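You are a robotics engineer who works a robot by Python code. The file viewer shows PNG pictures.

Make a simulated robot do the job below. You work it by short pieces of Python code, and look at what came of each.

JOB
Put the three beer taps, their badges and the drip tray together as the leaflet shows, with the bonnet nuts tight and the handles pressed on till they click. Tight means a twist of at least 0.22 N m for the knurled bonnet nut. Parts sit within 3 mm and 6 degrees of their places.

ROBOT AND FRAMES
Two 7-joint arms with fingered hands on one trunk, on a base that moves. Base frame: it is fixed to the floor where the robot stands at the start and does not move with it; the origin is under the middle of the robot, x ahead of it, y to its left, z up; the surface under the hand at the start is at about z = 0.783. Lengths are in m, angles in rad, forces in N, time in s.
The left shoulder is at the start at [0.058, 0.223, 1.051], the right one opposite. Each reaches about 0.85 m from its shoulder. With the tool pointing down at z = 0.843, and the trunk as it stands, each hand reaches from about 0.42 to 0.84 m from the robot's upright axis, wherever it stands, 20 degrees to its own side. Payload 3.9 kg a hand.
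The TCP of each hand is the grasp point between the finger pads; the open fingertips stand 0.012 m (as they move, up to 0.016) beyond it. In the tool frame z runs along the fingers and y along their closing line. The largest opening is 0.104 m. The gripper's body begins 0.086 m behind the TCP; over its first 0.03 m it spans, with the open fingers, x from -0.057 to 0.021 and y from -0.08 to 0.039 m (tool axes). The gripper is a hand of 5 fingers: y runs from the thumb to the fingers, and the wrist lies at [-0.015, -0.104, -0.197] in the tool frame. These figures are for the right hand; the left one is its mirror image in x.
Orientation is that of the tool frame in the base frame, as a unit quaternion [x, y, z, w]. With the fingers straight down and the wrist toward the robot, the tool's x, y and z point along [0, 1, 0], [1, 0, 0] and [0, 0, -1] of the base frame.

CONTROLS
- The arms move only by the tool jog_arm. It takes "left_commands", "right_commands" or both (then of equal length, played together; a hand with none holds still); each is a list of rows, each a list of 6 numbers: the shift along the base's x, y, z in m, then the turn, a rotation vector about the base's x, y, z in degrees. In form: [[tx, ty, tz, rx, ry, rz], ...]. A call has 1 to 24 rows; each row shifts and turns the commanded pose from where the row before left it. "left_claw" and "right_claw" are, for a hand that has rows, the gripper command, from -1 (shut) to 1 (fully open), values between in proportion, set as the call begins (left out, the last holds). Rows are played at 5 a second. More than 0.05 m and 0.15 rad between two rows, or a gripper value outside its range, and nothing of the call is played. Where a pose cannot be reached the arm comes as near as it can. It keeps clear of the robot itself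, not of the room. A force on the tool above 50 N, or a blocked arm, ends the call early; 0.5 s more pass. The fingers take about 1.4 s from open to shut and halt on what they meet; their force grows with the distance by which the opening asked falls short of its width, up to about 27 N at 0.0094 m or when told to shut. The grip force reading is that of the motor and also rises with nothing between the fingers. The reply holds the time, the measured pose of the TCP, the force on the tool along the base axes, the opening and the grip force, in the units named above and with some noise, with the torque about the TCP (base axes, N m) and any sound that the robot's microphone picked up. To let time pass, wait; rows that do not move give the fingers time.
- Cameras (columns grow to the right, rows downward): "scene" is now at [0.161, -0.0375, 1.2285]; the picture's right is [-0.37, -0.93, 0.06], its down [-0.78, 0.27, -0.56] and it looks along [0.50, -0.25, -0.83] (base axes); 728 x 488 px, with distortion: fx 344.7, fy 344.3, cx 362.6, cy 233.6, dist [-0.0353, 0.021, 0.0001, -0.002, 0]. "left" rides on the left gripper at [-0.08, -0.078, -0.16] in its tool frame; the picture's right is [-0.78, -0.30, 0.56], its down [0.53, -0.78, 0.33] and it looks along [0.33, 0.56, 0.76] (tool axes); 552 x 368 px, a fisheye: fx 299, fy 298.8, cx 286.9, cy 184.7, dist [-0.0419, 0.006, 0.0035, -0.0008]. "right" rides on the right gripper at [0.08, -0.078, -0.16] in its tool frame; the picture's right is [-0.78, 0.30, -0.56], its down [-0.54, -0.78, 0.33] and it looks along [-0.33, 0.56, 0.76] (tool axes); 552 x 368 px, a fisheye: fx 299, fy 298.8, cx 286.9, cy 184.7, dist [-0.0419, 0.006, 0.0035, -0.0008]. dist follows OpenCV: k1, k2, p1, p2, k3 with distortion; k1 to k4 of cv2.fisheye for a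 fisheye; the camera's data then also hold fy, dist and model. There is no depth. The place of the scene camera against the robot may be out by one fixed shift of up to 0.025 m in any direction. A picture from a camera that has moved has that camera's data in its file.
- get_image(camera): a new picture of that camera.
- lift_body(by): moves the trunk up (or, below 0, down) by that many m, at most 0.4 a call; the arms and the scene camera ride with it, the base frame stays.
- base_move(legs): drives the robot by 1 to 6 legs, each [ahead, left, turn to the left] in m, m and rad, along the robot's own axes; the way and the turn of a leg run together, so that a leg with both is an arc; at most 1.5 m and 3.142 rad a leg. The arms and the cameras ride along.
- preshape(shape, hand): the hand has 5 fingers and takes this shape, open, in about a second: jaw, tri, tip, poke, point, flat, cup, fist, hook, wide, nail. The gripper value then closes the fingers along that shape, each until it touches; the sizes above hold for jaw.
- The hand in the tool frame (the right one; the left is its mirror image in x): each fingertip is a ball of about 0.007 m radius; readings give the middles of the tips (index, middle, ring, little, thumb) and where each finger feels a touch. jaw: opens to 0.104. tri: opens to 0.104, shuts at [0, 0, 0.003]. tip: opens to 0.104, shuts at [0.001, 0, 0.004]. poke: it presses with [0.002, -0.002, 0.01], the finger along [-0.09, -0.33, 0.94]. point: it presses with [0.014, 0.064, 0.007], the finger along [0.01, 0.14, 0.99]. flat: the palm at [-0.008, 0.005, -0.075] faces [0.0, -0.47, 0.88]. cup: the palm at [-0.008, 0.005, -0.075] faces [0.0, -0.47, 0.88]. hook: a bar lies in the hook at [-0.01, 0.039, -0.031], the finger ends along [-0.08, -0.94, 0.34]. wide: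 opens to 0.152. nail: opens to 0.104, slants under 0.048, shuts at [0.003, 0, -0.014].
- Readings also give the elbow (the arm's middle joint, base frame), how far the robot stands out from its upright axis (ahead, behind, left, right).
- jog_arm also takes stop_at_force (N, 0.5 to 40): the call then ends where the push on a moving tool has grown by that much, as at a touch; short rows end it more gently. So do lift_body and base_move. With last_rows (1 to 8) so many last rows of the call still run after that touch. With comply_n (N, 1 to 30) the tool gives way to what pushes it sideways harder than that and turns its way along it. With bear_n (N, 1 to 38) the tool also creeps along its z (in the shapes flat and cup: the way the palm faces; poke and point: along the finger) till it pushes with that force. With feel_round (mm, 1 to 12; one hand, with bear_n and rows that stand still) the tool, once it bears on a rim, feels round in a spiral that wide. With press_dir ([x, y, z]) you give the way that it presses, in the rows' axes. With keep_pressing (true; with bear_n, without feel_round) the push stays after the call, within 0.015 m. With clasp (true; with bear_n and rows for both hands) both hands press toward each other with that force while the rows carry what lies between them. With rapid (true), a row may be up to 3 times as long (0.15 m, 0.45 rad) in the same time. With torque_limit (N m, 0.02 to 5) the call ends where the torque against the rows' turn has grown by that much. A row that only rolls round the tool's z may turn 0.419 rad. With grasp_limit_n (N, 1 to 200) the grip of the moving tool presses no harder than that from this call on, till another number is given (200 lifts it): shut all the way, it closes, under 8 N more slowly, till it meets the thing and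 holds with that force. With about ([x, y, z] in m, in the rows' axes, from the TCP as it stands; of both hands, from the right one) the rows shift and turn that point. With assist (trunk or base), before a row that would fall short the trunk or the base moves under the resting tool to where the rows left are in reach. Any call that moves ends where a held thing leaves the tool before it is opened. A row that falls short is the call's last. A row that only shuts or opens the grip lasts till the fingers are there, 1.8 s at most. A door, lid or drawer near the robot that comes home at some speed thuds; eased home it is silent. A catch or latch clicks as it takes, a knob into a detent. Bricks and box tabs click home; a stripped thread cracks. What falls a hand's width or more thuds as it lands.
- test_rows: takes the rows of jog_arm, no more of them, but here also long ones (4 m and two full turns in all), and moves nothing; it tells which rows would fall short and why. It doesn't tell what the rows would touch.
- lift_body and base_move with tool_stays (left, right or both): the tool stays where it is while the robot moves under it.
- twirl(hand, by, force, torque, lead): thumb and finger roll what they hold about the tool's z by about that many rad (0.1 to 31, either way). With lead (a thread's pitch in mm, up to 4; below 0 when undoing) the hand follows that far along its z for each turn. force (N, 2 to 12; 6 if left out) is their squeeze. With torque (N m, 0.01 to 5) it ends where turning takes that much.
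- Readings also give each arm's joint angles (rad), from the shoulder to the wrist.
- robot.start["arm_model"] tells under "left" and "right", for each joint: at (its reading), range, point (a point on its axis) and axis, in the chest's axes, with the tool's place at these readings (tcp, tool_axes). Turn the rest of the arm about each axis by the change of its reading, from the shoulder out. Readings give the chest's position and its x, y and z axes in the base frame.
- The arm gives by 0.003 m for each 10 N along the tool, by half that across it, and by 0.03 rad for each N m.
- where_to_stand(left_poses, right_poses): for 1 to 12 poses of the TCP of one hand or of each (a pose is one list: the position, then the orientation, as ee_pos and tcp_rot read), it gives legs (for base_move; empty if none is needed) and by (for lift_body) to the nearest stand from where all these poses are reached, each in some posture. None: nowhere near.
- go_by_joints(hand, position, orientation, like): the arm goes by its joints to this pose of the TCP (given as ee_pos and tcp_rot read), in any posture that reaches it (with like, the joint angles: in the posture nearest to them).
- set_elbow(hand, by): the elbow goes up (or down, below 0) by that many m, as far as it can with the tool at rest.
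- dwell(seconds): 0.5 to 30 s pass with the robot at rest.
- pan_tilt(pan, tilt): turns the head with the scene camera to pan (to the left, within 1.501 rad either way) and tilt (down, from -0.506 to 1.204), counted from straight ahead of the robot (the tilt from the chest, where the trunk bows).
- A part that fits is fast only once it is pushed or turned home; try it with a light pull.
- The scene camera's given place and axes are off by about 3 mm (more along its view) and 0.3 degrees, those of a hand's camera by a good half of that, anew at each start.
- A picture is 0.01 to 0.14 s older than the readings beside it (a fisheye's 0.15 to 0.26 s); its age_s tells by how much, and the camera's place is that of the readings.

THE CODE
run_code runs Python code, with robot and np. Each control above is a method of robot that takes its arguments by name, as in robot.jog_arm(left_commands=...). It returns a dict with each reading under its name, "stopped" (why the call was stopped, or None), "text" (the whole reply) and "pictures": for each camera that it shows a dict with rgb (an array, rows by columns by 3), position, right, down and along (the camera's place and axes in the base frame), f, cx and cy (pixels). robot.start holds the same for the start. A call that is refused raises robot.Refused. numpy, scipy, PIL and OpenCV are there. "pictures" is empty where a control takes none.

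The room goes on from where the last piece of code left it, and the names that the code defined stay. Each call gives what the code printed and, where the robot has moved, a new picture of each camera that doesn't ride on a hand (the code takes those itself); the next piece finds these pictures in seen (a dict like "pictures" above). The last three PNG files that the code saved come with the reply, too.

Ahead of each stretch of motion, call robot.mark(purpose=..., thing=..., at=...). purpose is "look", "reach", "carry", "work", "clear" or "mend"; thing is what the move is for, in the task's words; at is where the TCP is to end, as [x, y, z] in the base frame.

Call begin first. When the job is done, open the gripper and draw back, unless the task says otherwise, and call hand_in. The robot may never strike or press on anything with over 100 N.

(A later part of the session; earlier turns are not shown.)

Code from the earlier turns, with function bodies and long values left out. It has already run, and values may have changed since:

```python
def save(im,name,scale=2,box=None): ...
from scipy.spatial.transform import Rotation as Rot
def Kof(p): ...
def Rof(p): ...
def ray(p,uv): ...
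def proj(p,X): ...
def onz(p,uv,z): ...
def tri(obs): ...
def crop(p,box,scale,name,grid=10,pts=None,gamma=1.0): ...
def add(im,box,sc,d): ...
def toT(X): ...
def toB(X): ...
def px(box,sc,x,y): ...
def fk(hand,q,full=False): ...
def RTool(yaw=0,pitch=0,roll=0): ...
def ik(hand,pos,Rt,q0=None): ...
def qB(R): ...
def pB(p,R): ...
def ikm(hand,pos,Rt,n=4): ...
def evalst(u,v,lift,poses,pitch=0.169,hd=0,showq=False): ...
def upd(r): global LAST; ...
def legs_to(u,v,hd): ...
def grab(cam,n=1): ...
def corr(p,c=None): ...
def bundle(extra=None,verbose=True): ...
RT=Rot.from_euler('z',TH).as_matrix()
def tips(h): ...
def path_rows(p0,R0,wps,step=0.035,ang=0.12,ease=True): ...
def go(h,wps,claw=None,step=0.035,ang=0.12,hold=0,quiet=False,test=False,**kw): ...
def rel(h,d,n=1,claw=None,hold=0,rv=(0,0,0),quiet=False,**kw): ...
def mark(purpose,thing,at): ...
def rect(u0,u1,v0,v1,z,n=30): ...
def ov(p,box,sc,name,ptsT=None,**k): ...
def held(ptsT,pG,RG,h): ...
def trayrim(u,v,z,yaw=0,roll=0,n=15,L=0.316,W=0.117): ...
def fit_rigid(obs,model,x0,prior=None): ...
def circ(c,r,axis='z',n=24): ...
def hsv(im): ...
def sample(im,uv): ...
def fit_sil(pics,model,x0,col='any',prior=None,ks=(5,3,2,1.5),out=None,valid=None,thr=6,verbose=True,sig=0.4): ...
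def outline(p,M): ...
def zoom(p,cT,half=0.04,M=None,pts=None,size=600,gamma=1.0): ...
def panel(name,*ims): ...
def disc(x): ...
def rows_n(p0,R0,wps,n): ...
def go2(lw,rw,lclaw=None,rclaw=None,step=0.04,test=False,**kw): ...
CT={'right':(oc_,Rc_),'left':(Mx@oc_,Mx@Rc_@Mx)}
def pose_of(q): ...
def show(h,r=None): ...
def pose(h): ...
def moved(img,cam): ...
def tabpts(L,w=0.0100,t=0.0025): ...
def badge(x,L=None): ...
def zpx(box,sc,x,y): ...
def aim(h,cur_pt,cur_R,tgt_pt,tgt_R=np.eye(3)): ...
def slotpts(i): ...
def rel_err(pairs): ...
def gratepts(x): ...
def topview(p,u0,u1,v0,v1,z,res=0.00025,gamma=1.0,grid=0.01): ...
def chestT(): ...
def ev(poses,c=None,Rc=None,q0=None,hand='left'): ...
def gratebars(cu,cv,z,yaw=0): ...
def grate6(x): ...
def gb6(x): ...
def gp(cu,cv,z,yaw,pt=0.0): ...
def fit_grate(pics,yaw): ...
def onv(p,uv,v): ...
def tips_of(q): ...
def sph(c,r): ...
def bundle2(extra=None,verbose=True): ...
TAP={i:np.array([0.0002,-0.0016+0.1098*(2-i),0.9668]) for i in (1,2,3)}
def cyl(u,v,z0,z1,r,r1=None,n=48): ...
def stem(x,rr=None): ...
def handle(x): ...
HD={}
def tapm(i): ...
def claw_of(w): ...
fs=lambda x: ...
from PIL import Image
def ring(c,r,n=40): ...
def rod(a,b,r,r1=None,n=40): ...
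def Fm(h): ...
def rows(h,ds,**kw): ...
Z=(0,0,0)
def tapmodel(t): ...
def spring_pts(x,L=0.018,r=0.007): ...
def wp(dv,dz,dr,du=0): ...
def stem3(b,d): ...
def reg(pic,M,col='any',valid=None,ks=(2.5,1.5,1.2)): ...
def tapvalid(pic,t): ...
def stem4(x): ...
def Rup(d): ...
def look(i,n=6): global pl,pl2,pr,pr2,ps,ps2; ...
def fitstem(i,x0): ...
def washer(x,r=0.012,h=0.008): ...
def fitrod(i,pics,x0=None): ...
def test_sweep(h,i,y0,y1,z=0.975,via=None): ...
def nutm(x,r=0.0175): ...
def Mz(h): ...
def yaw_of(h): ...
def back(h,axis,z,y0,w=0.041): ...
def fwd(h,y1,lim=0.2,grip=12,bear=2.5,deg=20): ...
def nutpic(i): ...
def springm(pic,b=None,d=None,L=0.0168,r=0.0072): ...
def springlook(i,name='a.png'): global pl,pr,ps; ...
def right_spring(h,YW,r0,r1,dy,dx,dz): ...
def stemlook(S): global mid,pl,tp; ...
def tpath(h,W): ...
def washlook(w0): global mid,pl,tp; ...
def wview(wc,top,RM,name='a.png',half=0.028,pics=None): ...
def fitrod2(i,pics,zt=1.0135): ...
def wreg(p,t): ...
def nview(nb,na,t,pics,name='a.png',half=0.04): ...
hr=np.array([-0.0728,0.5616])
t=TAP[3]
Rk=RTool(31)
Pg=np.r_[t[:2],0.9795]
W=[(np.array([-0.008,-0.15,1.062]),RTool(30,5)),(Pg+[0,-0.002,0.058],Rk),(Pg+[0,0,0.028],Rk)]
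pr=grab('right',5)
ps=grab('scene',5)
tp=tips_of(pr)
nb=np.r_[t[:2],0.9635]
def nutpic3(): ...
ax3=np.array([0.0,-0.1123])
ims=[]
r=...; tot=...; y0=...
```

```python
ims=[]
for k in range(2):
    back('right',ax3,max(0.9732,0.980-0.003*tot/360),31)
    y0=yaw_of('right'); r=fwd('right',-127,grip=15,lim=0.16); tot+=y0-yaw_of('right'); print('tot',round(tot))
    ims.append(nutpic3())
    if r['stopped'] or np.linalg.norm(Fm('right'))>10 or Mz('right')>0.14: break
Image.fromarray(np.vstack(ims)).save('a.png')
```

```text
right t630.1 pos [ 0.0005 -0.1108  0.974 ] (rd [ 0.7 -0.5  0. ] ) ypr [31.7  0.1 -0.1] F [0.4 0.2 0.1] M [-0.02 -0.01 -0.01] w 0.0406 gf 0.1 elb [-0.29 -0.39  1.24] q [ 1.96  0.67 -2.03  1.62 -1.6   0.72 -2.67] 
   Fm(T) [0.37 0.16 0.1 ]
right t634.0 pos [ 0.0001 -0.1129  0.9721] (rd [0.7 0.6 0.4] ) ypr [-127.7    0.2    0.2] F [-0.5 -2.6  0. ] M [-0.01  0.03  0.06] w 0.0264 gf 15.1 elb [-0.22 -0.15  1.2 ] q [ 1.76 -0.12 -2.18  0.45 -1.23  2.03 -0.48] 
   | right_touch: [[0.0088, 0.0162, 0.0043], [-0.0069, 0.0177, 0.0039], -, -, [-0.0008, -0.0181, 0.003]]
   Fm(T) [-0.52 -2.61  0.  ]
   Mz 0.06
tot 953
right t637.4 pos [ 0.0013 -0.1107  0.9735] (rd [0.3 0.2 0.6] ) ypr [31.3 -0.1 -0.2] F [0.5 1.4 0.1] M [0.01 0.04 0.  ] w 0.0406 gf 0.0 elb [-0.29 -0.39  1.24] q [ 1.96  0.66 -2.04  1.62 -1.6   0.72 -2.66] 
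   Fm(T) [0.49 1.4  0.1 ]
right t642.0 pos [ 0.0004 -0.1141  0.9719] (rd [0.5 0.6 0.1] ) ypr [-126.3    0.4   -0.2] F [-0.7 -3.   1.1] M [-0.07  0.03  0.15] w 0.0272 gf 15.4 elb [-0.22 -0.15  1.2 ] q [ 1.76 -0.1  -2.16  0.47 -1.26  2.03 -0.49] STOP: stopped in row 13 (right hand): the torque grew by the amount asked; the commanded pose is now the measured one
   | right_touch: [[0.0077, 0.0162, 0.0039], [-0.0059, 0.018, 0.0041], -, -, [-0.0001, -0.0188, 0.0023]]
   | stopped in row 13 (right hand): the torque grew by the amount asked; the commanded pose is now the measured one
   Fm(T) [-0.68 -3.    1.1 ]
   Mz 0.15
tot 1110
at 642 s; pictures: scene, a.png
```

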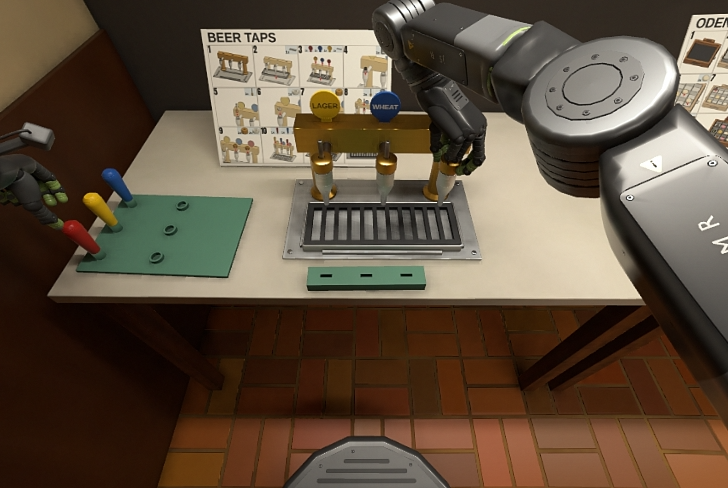

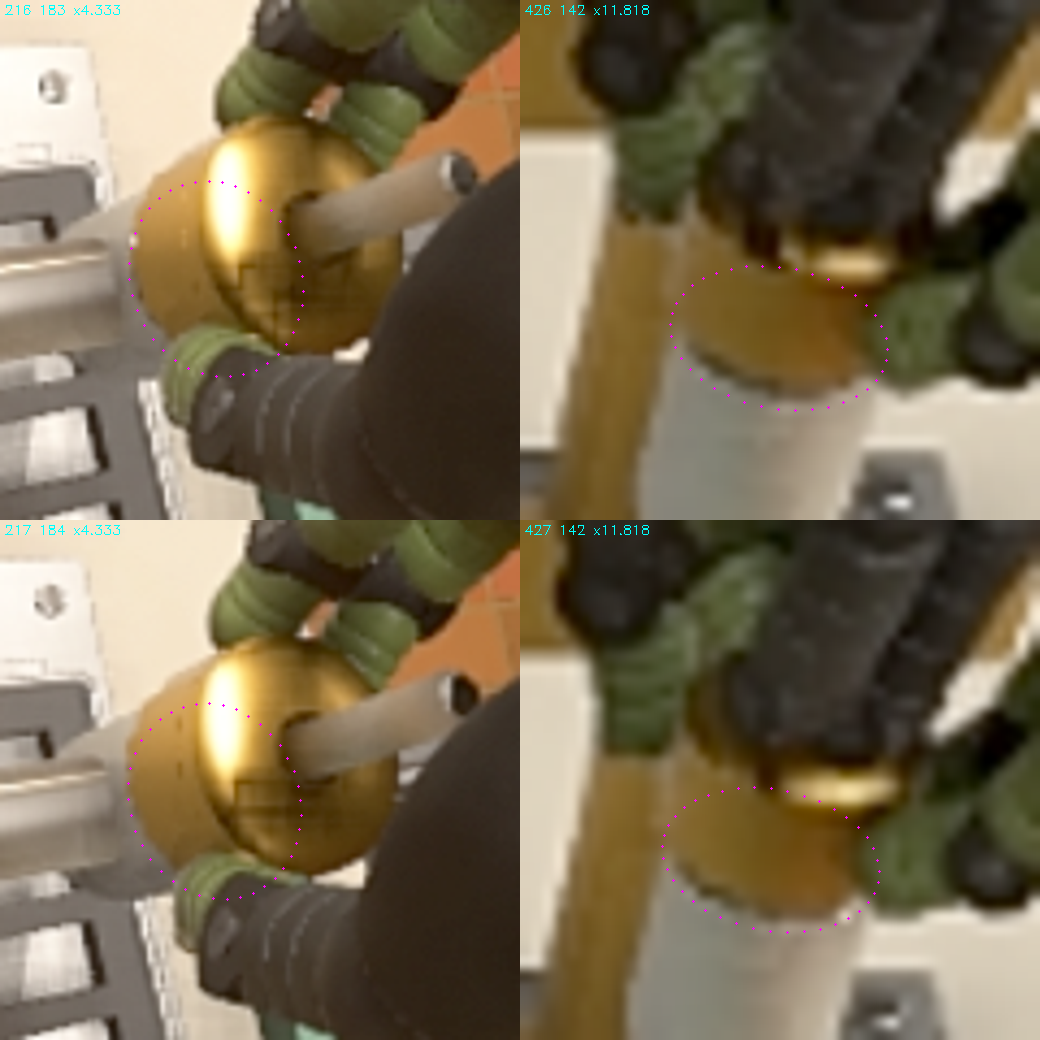

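```python
back('right',np.array([-0.0003,-0.1128]),0.9725,31)
pr=grab('right',4); tp=tips_of(pr); mid=(tp[4]+(tp[0]+tp[1])/2)/2; print('mid',mid)
d=np.clip(np.array([-0.0002,-0.1122])-pose('right')[0][:2],-0.0015,0.0015); print(d)
r=rows('right',[(d[0],d[1],0)]+[Z]*5,claw=-1,grasp_limit_n=24); m0=Mz('right'); print('Mz0',m0)
y0=yaw_of('right')
r=rows('right',[(0,0,0,0,0,-3)]*20,torque_limit=0.28); print('Mz',Mz('right'),'turned',y0-yaw_of('right'))
Image.fromarray(nutpic3()).save('a.png')
```

```text
right t645.3 pos [ 0.0009 -0.1111  0.9725] (rd [ 0.8  0.4 -0.3] ) ypr [30.7  0.  -0.2] F [-0.4  0.3  0.3] M [-0.03  0.01  0.  ] w 0.0417 gf 0.0 elb [-0.29 -0.39  1.24] q [ 1.94  0.67 -2.01  1.62 -1.64  0.73 -2.64] 
   Fm(T) [-0.43  0.25  0.3 ]
mid [-0.0002 -0.1112  0.9688]
[-0.0011 -0.0011]
right t646.9 pos [-0.0008 -0.1118  0.9714] (rd [0.6 1.  0.1] ) ypr [30.8  0.1 -0.1] F [0.4 2.1 0. ] M [ 0.03 -0.02  0.05] w 0.0267 gf 24.1 elb [-0.29 -0.39  1.24] q [ 1.94  0.68 -2.02  1.63 -1.64  0.72 -2.64] 
   | right_mean force: [1.38, 0.75, 0.12]
   | right_touch: [[0.0064, 0.0175, 0.0042], [-0.009, 0.0168, 0.0042], -, -, [-0.0005, -0.0166, 0.0022]]
   Fm(T) [0.98 1.23 0.12]
Mz0 0.05
right t649.8 pos [-0.0006 -0.1114  0.9712] (rd [0.4 1.  0.4] ) ypr [13.4  0.1 -0. ] F [0.4 2.2 0.4] M [ 0.03 -0.02  0.31] w 0.0245 gf 24.3 elb [-0.28 -0.38  1.26] q [ 1.99  0.62 -2.08  1.7  -1.86  0.83 -2.12] STOP: stopped in row 7 (right hand): the torque grew by the amount asked; the commanded pose is now the measured one
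   | right_touch: [[0.008, 0.0159, 0.0038], [-0.0077, 0.0171, 0.0039], -, -, [-0.0022, -0.017, 0.0017]]
   | stopped in row 7 (right hand): the torque grew by the amount asked; the commanded pose is now the measured one
   Fm(T) [0.36 2.22 0.4 ]
Mz 0.31 turned 17.423535843617678
at 650 s; pictures: scene, a.png
```

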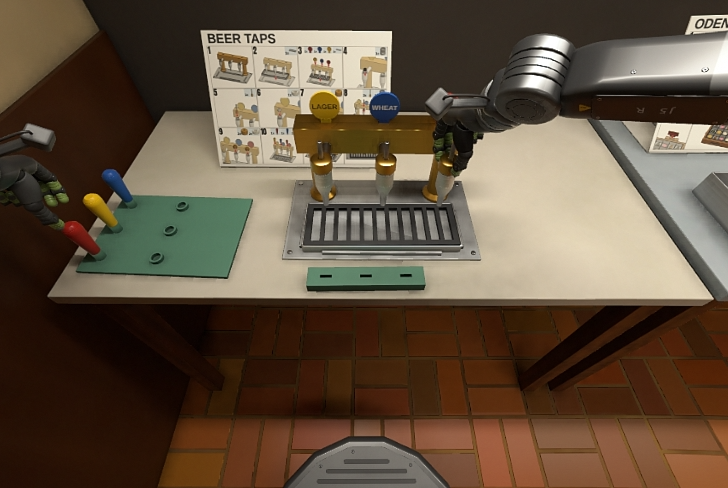

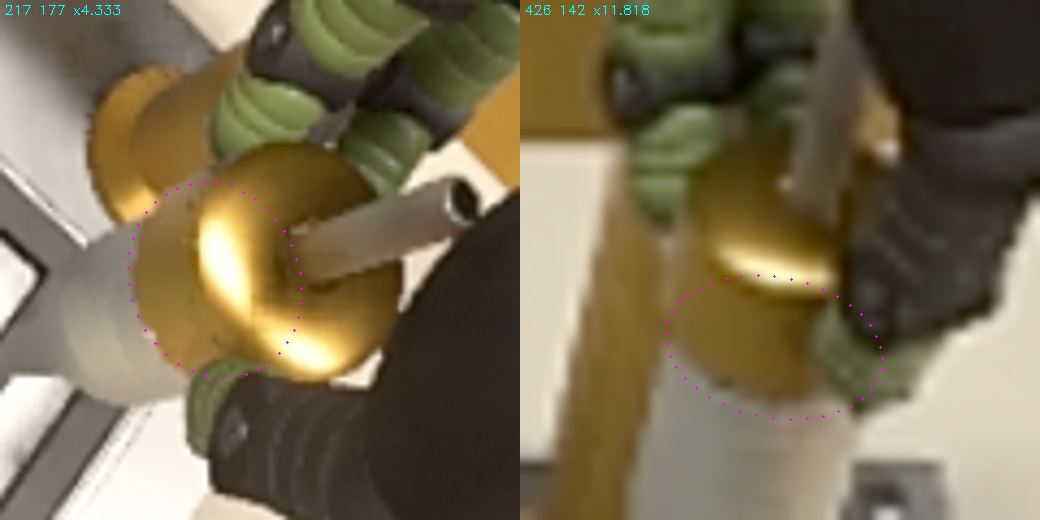

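```python
r=rows('right',[(0,0,0,0,0,-1.5)]*2); print('Mz',Mz('right'))
mark('clear','bonnet nut',[-0.01,-0.27,1.04])
r=rows('right',[Z,Z,Z,(0,0,0.015),(0,0,0.03),(-0.002,-0.006,0.028)],claw=claw_of(0.047))
pr=grab('right',2)
def fakepic(P,R,cam='right'):
    o,Rc=CT[cam]; q=dict(pr); RB=RT@R; A=RB@Rc
    q['position']=toB(P)+RB@o; q['right'],q['down'],q['along']=A[:,0],A[:,1],A[:,2]; return q
p,R=pose('right'); q=fakepic(p,R); print(q['position'],pr['position'],q['right'],pr['right'],q['along'],pr['along'])
for P,ypr in [((-0.02,-0.24,1.087),(30,15,0)),((0.0,-0.27,1.04),(30,20,0)),((0.02,-0.27,1.04),(30,20,15)),((0.03,-0.26,1.03),(25,25,25)),((0.04,-0.26,1.03),(20,20,30)),((0.03,-0.26,1.03),(40,30,15))]:
    R=RTool(*ypr); q=fakepic(np.array(P),R)
    print(P,ypr,toT(q['position']).round(3),[proj(corr(q),toB(np.r_[TAP[i][:2],z])).round() for i,z in ((1,1.02),(1,1.09),(2,1.02),(3,1.02),(3,1.09))])
    tpath('right',[(np.array(P),R)])
```

```text
right t650.4 pos [-0.0001 -0.1111  0.9714] (rd [0.1 0.6 0.2] ) ypr [10.5  0.3  0. ] F [0.4 1.1 0.3] M [ 0.06 -0.01  0.36] w 0.0242 gf 23.9 elb [-0.28 -0.38  1.26] q [ 2.    0.61 -2.08  1.7  -1.89  0.86 -2.05] 
   | right_touch: [[0.0082, 0.0169, 0.0038], [-0.0081, 0.0166, 0.0041], -, -, [-0.0022, -0.017, 0.003]]
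   Fm(T) [0.39 1.14 0.3 ]
Mz 0.36
right t653.0 pos [-0.003  -0.1177  1.0449] (rd [0.6 0.7 0.2] ) ypr [10.   0.2 -0. ] F [-0.6 -0.3 -0.1] M [-0.05  0.01 -0.01] w 0.0471 gf 0.1 elb [-0.3  -0.38  1.28] q [ 2.11  0.64 -2.01  1.68 -1.72  0.97 -2.17] 
   Fm(T) [-0.64 -0.27 -0.1 ]
[ 0.3089 -0.3229  1.205 ] [ 0.3081 -0.3233  1.2048] [ 0.1126 -0.8227  0.5573] [ 0.1126 -0.8226  0.5572] [ 0.4691 -0.4504 -0.7597] [ 0.4691 -0.4504 -0.7596]
(-0.02, -0.24, 1.087) (30, 15, 0) [-0.161 -0.229  1.222] [array([95., 18.]), array([114., -29.]), array([121.,  68.]), array([165., 143.]), array([197.,  87.])]
every row is in reach
right fingertips at the last pose, as now bent (base frame): [[0.335, -0.511, 1.092], [0.337, -0.529, 1.091], [0.287, -0.551, 1.139], [0.285, -0.564, 1.145], [0.275, -0.527, 1.076]]
(0.0, -0.27, 1.04) (30, 20, 0) [-0.151 -0.265  1.164] [array([ 83., -11.]), array([106., -60.]), array([105.,  28.]), array([146.,  93.]), array([185.,  22.])]
right hand would fall short: row 1 (row 1: joint 7 at its end (1 is at the shoulder); short by 0.01 m and 0.035 rad; another posture of the arm reaches the last pose; with assist the robot looks for a place from which the rows are in reach)
right fingertips at the last pose, as now bent (base frame): [[0.341, -0.547, 1.047], [0.343, -0.565, 1.047], [0.29, -0.587, 1.09], [0.287, -0.6, 1.095], [0.283, -0.563, 1.027]]
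(0.02, -0.27, 1.04) (30, 20, 15) [-0.114 -0.306  1.178] [array([79., 44.]), array([88., -3.]), array([99., 75.]), array([134., 128.]), array([149.,  54.])]
right hand would fall short: row 1 (row 1: joint 7 at its end (1 is at the shoulder); short by 0.046 m and 0.175 rad; another posture of the arm reaches the last pose; with assist the robot looks for a place from which the rows are in reach)
right fingertips at the last pose, as now bent (base frame): [[0.359, -0.554, 1.05], [0.362, -0.571, 1.045], [0.313, -0.608, 1.082], [0.311, -0.622, 1.084], [0.302, -0.57, 1.027]]
(0.03, -0.26, 1.03) (25, 25, 25) [-0.105 -0.318  1.159] [array([67., 86.]), array([70., 38.]), array([ 88., 112.]), array([126., 156.]), array([131.,  78.])]
right hand would fall short: row 1 (row 1: joint 7 at its end (1 is at the shoulder); short by 0.046 m and 0.227 rad; another posture of the arm reaches the last pose; with assist the robot looks for a place from which the rows are in reach)
right fingertips at the last pose, as now bent (base frame): [[0.371, -0.551, 1.044], [0.375, -0.567, 1.037], [0.322, -0.609, 1.063], [0.32, -0.622, 1.063], [0.316, -0.561, 1.014]]
(0.04, -0.26, 1.03) (20, 20, 30) [-0.083 -0.316  1.171] [array([ 51., 104.]), array([46., 57.]), array([ 72., 130.]), array([112., 173.]), array([102.,  96.])]
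right hand would fall short: row 1 (row 1: joint 7 at its end (1 is at the shoulder); short by 0.037 m and 0.175 rad; another posture of the arm reaches the last pose; with assist the robot looks for a place from which the rows are in reach)
right fingertips at the last pose, as now bent (base frame): [[0.382, -0.557, 1.042], [0.384, -0.573, 1.033], [0.332, -0.614, 1.061], [0.329, -0.628, 1.06], [0.324, -0.563, 1.017]]
(0.03, -0.26, 1.03) (40, 30, 15) [-0.112 -0.333  1.143] [array([109.,  61.]), array([123.,  16.]), array([124.,  87.]), array([151., 132.]), array([175.,  58.])]
right hand would fall short: row 1 (row 1: joint 7 at its end (1 is at the shoulder); short by 0.063 m and 0.367 rad; another posture of the arm reaches the last pose; with assist the robot looks for a place from which the rows are in reach)
right fingertips at the last pose, as now bent (base frame): [[0.367, -0.544, 1.045], [0.375, -0.56, 1.04], [0.327, -0.607, 1.067], [0.327, -0.621, 1.069], [0.318, -0.569, 1.012]]
at 653 s; pictures: scene
```

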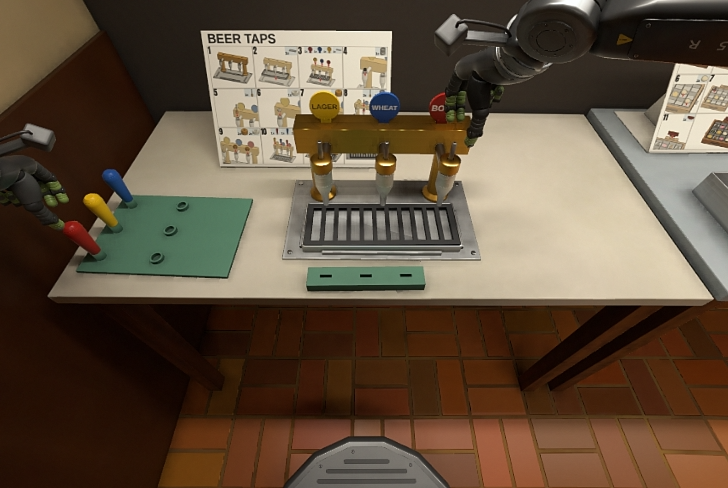

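```python
def reach_ok(h,W):
    p,R=pose(h); rws=[]
    for pp,RR in W:
        rws.append(np.r_[RT@(pp-p),RT@np.degrees(Rot.from_matrix(RR@R.T).as_rotvec())].tolist()); p,R=pp,RR
    return robot.test_rows(**{h+'_commands':rws})['text'].startswith('every')
res=[]
for P in [(0.02,-0.25,1.04),(0.04,-0.25,1.06),(0.05,-0.24,1.07)]:
  for yaw in (5,12,20):
    for pit in (20,30):
      for rol in (10,20,30):
        R=RTool(yaw,pit,rol); q=fakepic(np.array(P),R)
        uv=np.array([proj(corr(q),toB(np.r_[TAP[i][:2],z])) for i in (1,2,3) for z in (0.98,1.09)])
        if uv.min()>12 and reach_ok('right',[(np.array(P),R)]):
            print(P,(yaw,pit,rol),toT(q['position']).round(3),uv.min(0).round())
```

```text
(0.02, -0.25, 1.04) (12, 20, 20) [-0.116 -0.258  1.18 ] [15. 33.]
(0.02, -0.25, 1.04) (12, 20, 30) [-0.11  -0.289  1.181] [29. 72.]
(0.02, -0.25, 1.04) (12, 30, 20) [-0.138 -0.263  1.155] [14. 39.]
(0.04, -0.25, 1.06) (12, 20, 30) [-0.09  -0.289  1.201] [18. 92.]
(0.05, -0.24, 1.07) (12, 20, 30) [-0.08  -0.279  1.211] [ 14. 104.]
(0.05, -0.24, 1.07) (20, 20, 10) [-0.092 -0.237  1.205] [14. 12.]
at 653 s; pictures: scene
```

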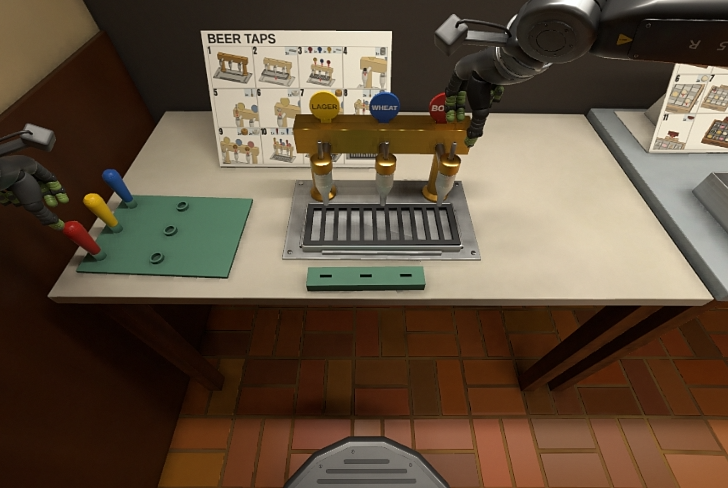

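```python
Pk=np.array([0.012,-0.25,1.04]); Rk=RTool(12,21,28)
W=[(np.array([0.002,-0.17,1.055]),RTool(11,8,10)),(Pk,Rk)]
tpath('right',W)
mark('clear','bonnet nut',Pk)
r=go('right',W,step=0.03,hold=2)
pr=grab('right',6); ps=grab('scene',6); pl=grab('left',6)
Image.fromarray(pr['rgb']).resize((1104,736)).save('b.png')
def nutrod(t,zb=0.956): return nutm([t[0],t[1],zb,0,0])+[rod(t+[0,0,0.015],t+[0,0,0.0467],0.004)]
Image.fromarray(np.vstack([np.hstack([zoom(p,TAP[i]+[0,0,0.015],0.042,size=500,gamma=0.7,M=nutrod(TAP[i])) for i in (1,2,3)]) for p in (pr,ps)])).save('a.png')
```

```text
every row is in reach
right fingertips at the last pose, as now bent (base frame): [[0.361, -0.542, 1.052], [0.361, -0.558, 1.044], [0.302, -0.589, 1.072], [0.298, -0.602, 1.072], [0.303, -0.539, 1.026]]
right t655.7 pos [ 0.013  -0.2491  1.0398] (rd [ 0.1  0.4 -0.2] ) ypr [12.  21.  27.8] F [-0.4  1.  -0.6] M [ 0.01  0.01 -0.01] w 0.0471 gf 0.1 elb [-0.4  -0.5   1.14] q [ 1.42  1.17 -1.31  1.62 -1.31  0.57 -3.  ] 
   | right_mean force: [-0.28, -0.3, -0.2]
at 656 s; pictures: scene, b.png, a.png
```

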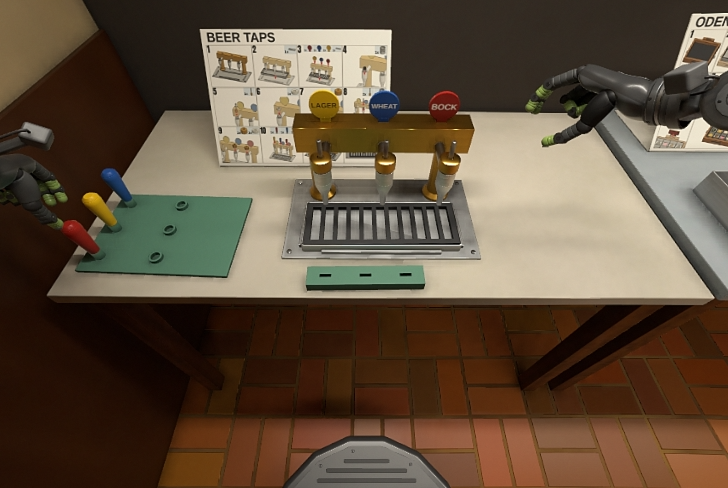

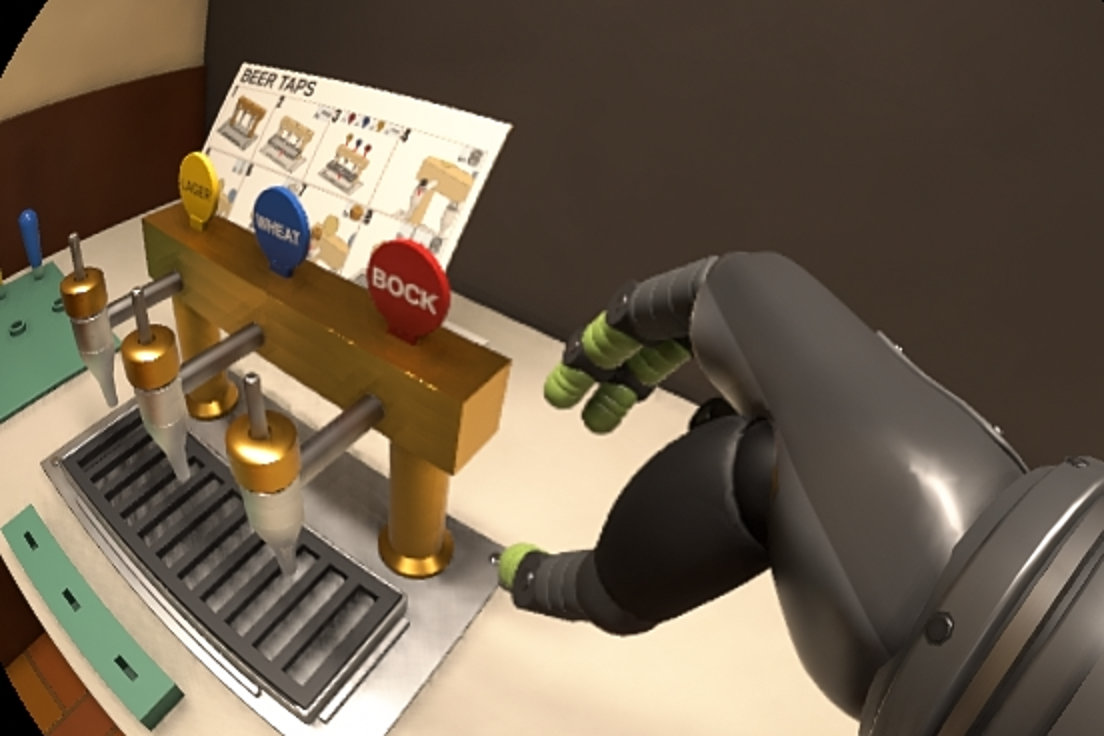

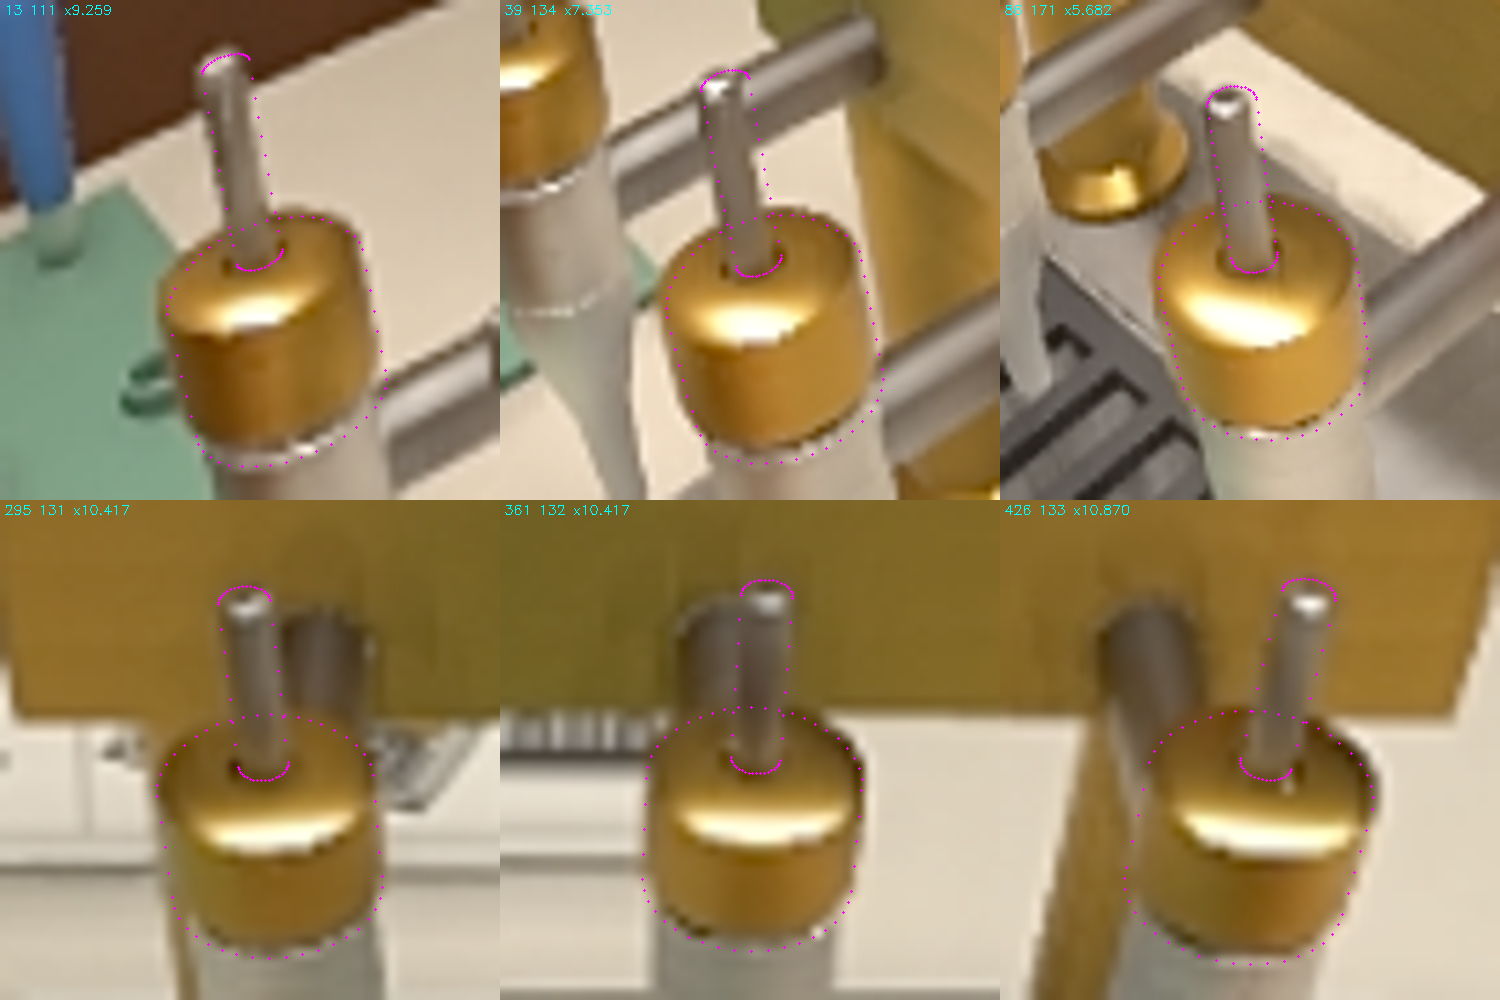

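```python
def hmodel(b,d,L=0.0815,r0=0.009,r1=0.0152):
    b=np.array(b,float); d=np.array([d[0],d[1],1.]); d/=np.linalg.norm(d)
    return [np.vstack([rod(b,b+d*0.0005,r0),rod(b+d*(L-0.0135),b+d*(L-0.012),r1),rod(b+d*(L-0.0045),b+d*(L-0.004),r1*0.8),rod(b+d*(L-0.0003),b+d*L,r1*0.47)])]
for nm in ('red','yellow'):
    h0=HD[nm]
    x=fit_sil([pl,ps],handle,h0,col=nm,prior=lambda x:[(x[2]-0.8095)/0.002,(x[3]-0.891)/0.002])
    x2=fit_sil([pl],lambda x:hmodel([x[0],x[1],0.8095],x[2:4]),[h0[0],h0[1],0,0],col=nm,prior=lambda x:[x[2]/0.02,x[3]/0.02])
    if nm=='red': xr=x; xr2=x2
panel('a.png',zoom(pl,np.r_[hr,0.85],0.06,size=700,gamma=0.75,M=hmodel([*xr2[:2],0.8095],xr2[2:])),zoom(ps,np.r_[hr,0.85],0.07,size=700,gamma=0.7,M=handle(xr)))
show('left'); print(pose_of(pl)[0])
```

```text
sil [-0.0751  0.5594  0.8115  0.893   0.0089  0.0146] n [(0, 0, 106), (1, 0, 78)] med res px 0.33
sil [-0.075   0.5605 -0.0012  0.0127] n [(0, 0, 105)] med res px 0.15
sil [-0.0049  0.5576  0.8097  0.8912  0.0092  0.0152] n [(0, 0, 118), (1, 0, 98)] med res px 0.37
sil [-0.005   0.5573  0.0041  0.0109] n [(0, 0, 113)] med res px 0.15
left t655.7 pos [-0.077   0.5521  0.9284] (rd [-0.4 -0.6  0.5] ) ypr [29.7 -0.  -0. ] F [ 0.5  0.  -0.2] M [ 0.02 -0.   -0.02] w 0.0471 gf 0.0 elb [-0.47  0.56  1.16] q [ 1.7   1.4  -1.77  1.64 -2.08  1.01 -2.21] 
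   | left_mean force: [0.04, -0.1, 0.01]
[-0.0766  0.5527  0.928 ]
at 656 s; pictures: a.png
```

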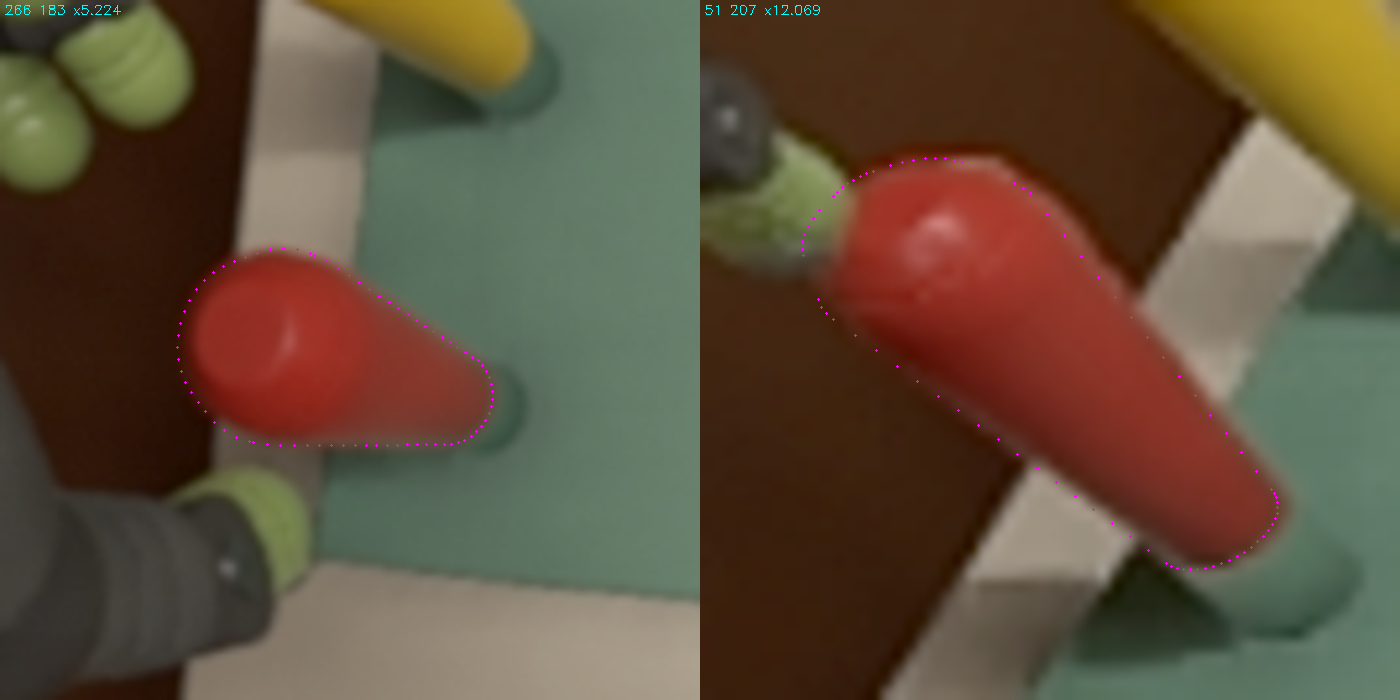

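```python
Pg=np.array([-0.0745,0.560,0.877]); Rh=RTool(30)
mark('reach','red handle',Pg)
r=go('left',[(Pg+[0,-0.001,0.025],Rh),(Pg,Rh)],step=0.009,hold=2,stop_at_force=3)
def hlook(nm,x0):
    global pl,ps,tp,mid
    pl=grab('left',5); ps=grab('scene',4); tp=tips_of(pl); mid=(tp[4]+(tp[0]+tp[1])/2)/2
    x=fit_sil([pl],lambda x:hmodel([x[0],x[1],0.8095],x[2:4]),[x0[0],x0[1],0,0],col=nm,prior=lambda x:[x[2]/0.01,x[3]/0.01])
    c=x[:2]+x[2:4]*0.065; print('mid',mid,'handle-mid',c-mid[:2])
    panel('a.png',zoom(pl,np.r_[x[:2],0.85],0.055,size=700,gamma=0.75,M=hmodel([*x[:2],0.8095],x[2:])),zoom(ps,np.r_[x[:2],0.86],0.08,size=700,gamma=0.7))
    return x
xh=hlook('red',[-0.075,0.5605])
```

```text
left t658.5 pos [-0.0738  0.5592  0.8766] (rd [ 0.  -0.  -0.3] ) ypr [29.6  0.1 -0.1] F [ 0.2 -0.  -0.5] M [0.02 0.01 0.02] w 0.0471 gf 0.0 elb [-0.46  0.56  1.16] q [ 1.59  1.37 -1.81  1.58 -2.13  0.87 -2.15] 
   | left_mean force: [0.24, -0.21, -0.3]
sil [-0.074   0.5588 -0.0093 -0.0002] n [(0, 0, 106)] med res px 0.15
mid [-0.0744  0.5584  0.873 ] handle-mid [-0.0002  0.0003]
at 658 s; pictures: scene, a.png
```

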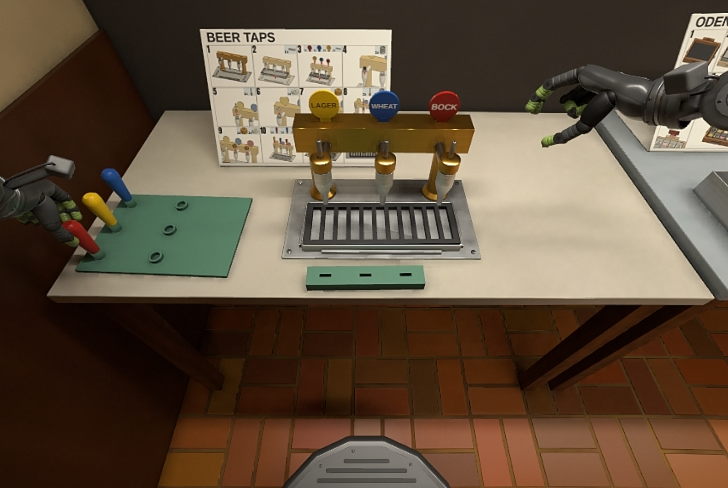

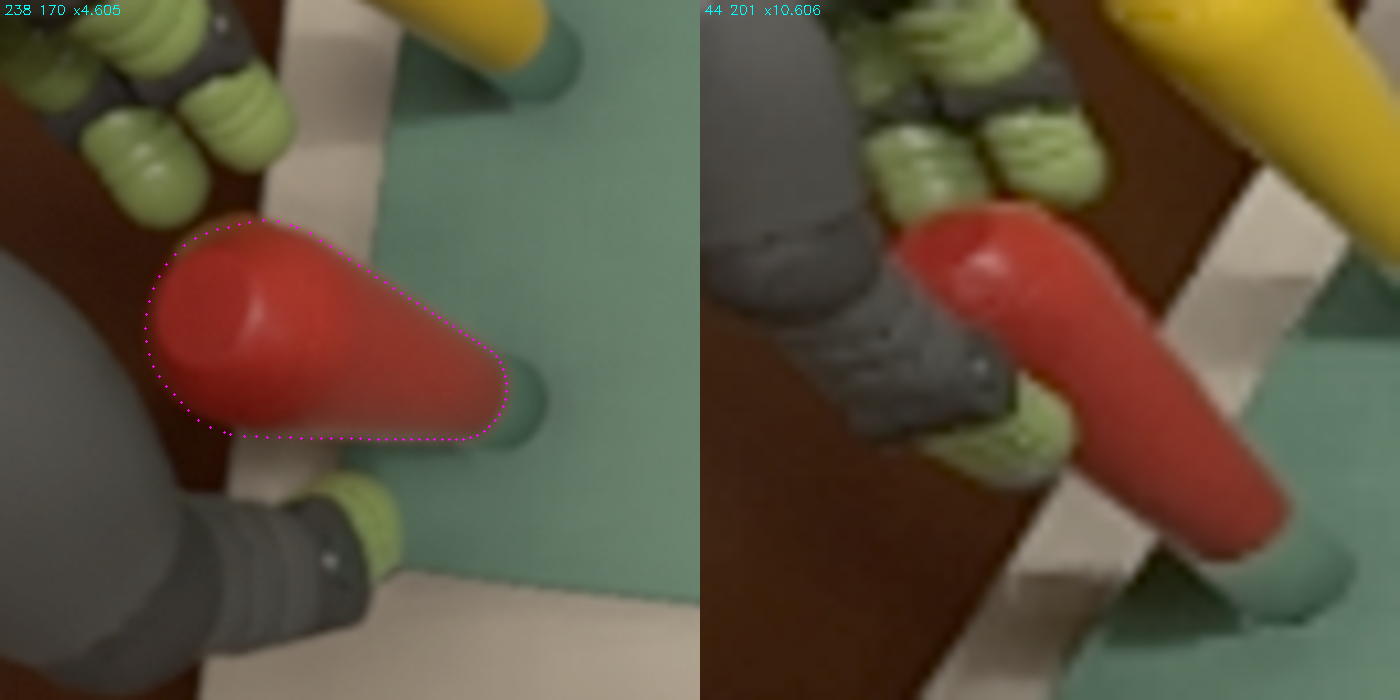

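```python
r=rows('left',[Z]*7,claw=-1,grasp_limit_n=16)
pl0=grab('left',4)
mark('carry','red handle',[0,-0.1114,1.06])
r=rows('left',[(0,0,0.004),(0,0,0.006)]+[(0,0,0.01)]*3+[Z,Z],stop_at_force=6)
pl=grab('left',5); ps=grab('scene',5); pr=grab('right',4)
pc,Rc=pose_of(pl)
c=pc-[0,0,0.045]
panel('a.png',zoom(pl0,np.r_[xh[:2],0.85],0.055,size=600,gamma=0.75,M=hmodel([*xh[:2],0.8095],xh[2:])),zoom(pl,c,0.07,size=600,gamma=0.75),zoom(ps,c,0.09,size=600,gamma=0.7))
```

```text
left t661.1 pos [-0.0737  0.5592  0.8766] (rd [-0.   0.  -0.3] ) ypr [29.6  0.1 -0.1] F [0.5 0.2 0.6] M [ 0.01 -0.02  0.01] w 0.0204 gf 15.8 elb [-0.46  0.56  1.16] q [ 1.59  1.37 -1.81  1.58 -2.13  0.87 -2.15] 
   | left_mean force: [0.08, -0.15, -0.02]
   | left_touch: [[-0.0075, 0.0133, 0.0037], [0.0068, 0.0135, 0.0044], -, -, [0.0005, -0.014, 0.0032]]
   Fm(T) [ 0.13 -0.11 -0.02]
left t663.3 pos [-0.0744  0.5596  0.917 ] (rd [ 0.   0.7 -1.5] ) ypr [29.7  0.1  0. ] F [-0.4  0.2 -0.3] M [ 0.02 -0.04  0.  ] w 0.0204 gf 16.1 elb [-0.47  0.56  1.16] q [ 1.66  1.4  -1.75  1.61 -2.08  0.97 -2.22] 
   | left_mean force: [0.16, -0.07, -0.86]
   | left_touch: [[-0.0069, 0.0125, 0.0042], [0.0066, 0.0123, 0.0029], -, -, [0.0008, -0.0142, 0.003]]
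   Fm(T) [ 0.17 -0.   -0.86]
at 663 s; pictures: scene, a.png
```

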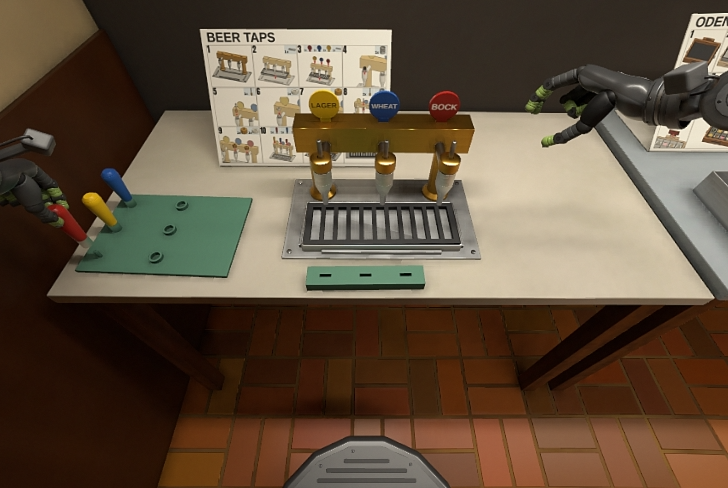

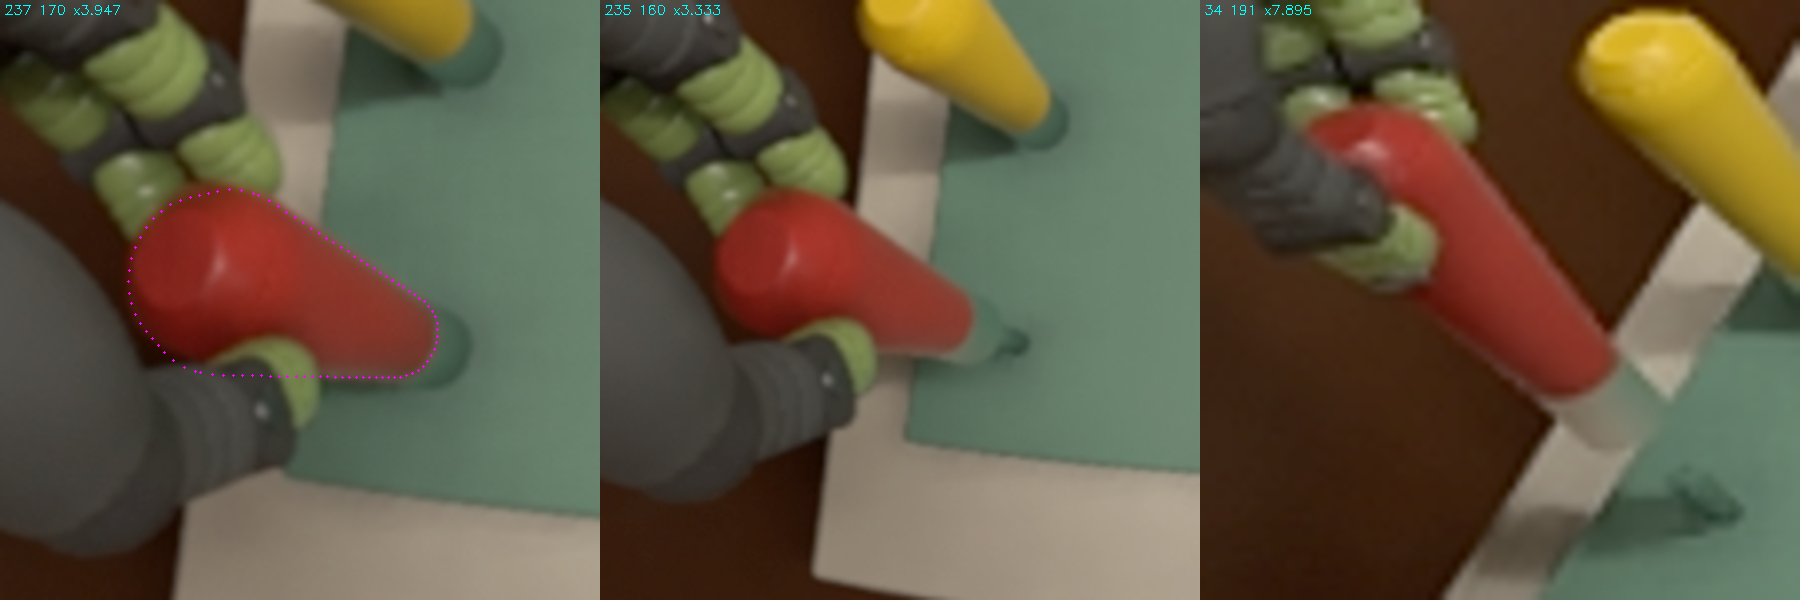

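```python
def hfull(b,d,rf=0.0103,Lf=0.021):
    "b: bottom of the ferrule"
    b=np.array(b,float); dd=np.array([d[0],d[1],1.]); dd/=np.linalg.norm(dd)
    return hmodel(b+dd*Lf,d)+[rod(b,b+dd*Lf,rf)]
pc0,Rc0=pose_of(pl0)
x0=fit_sil([pl0],lambda x:hmodel([x[0],x[1],0.8095],x[2:4]),xh,col='red',prior=lambda x:[x[2]/0.01,x[3]/0.01])
HB=Rc0.T@(np.r_[x0[:2]-0.021*x0[2:4],0.7885]-pc0); HA=Rc0.T@np.r_[x0[2:4],1.]; print('HB',HB,HA)
hb=pc+Rc@HB; ha=Rc@HA
x1=fit_sil([pl],lambda x:hfull([x[0],x[1],hb[2]],x[2:4])[:1],[hb[0],hb[1],ha[0],ha[1]],col='red',prior=lambda x:[x[2]/0.02,x[3]/0.02]); print(hb,ha)
yb=[-0.005,0.557,0.7885]
panel('a.png',zoom(pl,hb+[0,0,0.03],0.05,size=620,gamma=0.75,M=hfull(hb,ha)),zoom(ps,hb+[0,0,0.02],0.05,size=620,gamma=0.7,M=hfull(hb,ha)),zoom(ps,np.array(yb)+[0,0,0.02],0.04,size=620,gamma=0.7,M=hfull(yb,[0,0])))
t=TAP[3]; top3=t+[0,0,0.0467]
for yaw in (-20,0):
    Rk=RTool(yaw); P=top3+[0,0,0.007]-Rk@HB
    W=[(np.array([-0.075,0.50,0.985]),RTool(27)),(np.array([-0.06,0.30,1.11]),RTool(15)),(np.array([-0.05,0.11,1.135]),RTool(yaw*0.3)),(np.array([-0.03,-0.04,1.135]),RTool(yaw*0.8)),(P+[-0.004,0.01,0.014],Rk),(P,Rk)]
    tpath('left',W+[(P-[0,0,0.04],Rk)])
```

```text
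sil [-0.0743  0.5592  0.003  -0.0052] n [(0, 0, 118)] med res px 0.18
HB [ 0.0006 -0.0005  0.0884] [-0.0082  0.0014 -1.    ]
sil [-0.0758  0.5597  0.0135 -0.0143] n [(0, 0, 125)] med res px 0.18
[-0.0751  0.5593  0.8301] [ 0.0045 -0.0074  1.    ]
every row is in reach
left fingertips at the last pose, as now bent (base frame): [[0.38, -0.433, 1.063], [0.392, -0.419, 1.063], [0.387, -0.393, 1.133], [0.394, -0.383, 1.138], [0.359, -0.402, 1.064]]
every row is in reach
left fingertips at the last pose, as now bent (base frame): [[0.386, -0.429, 1.063], [0.392, -0.413, 1.063], [0.379, -0.39, 1.133], [0.382, -0.378, 1.138], [0.356, -0.407, 1.064]]
at 663 s; pictures: scene, a.png
```

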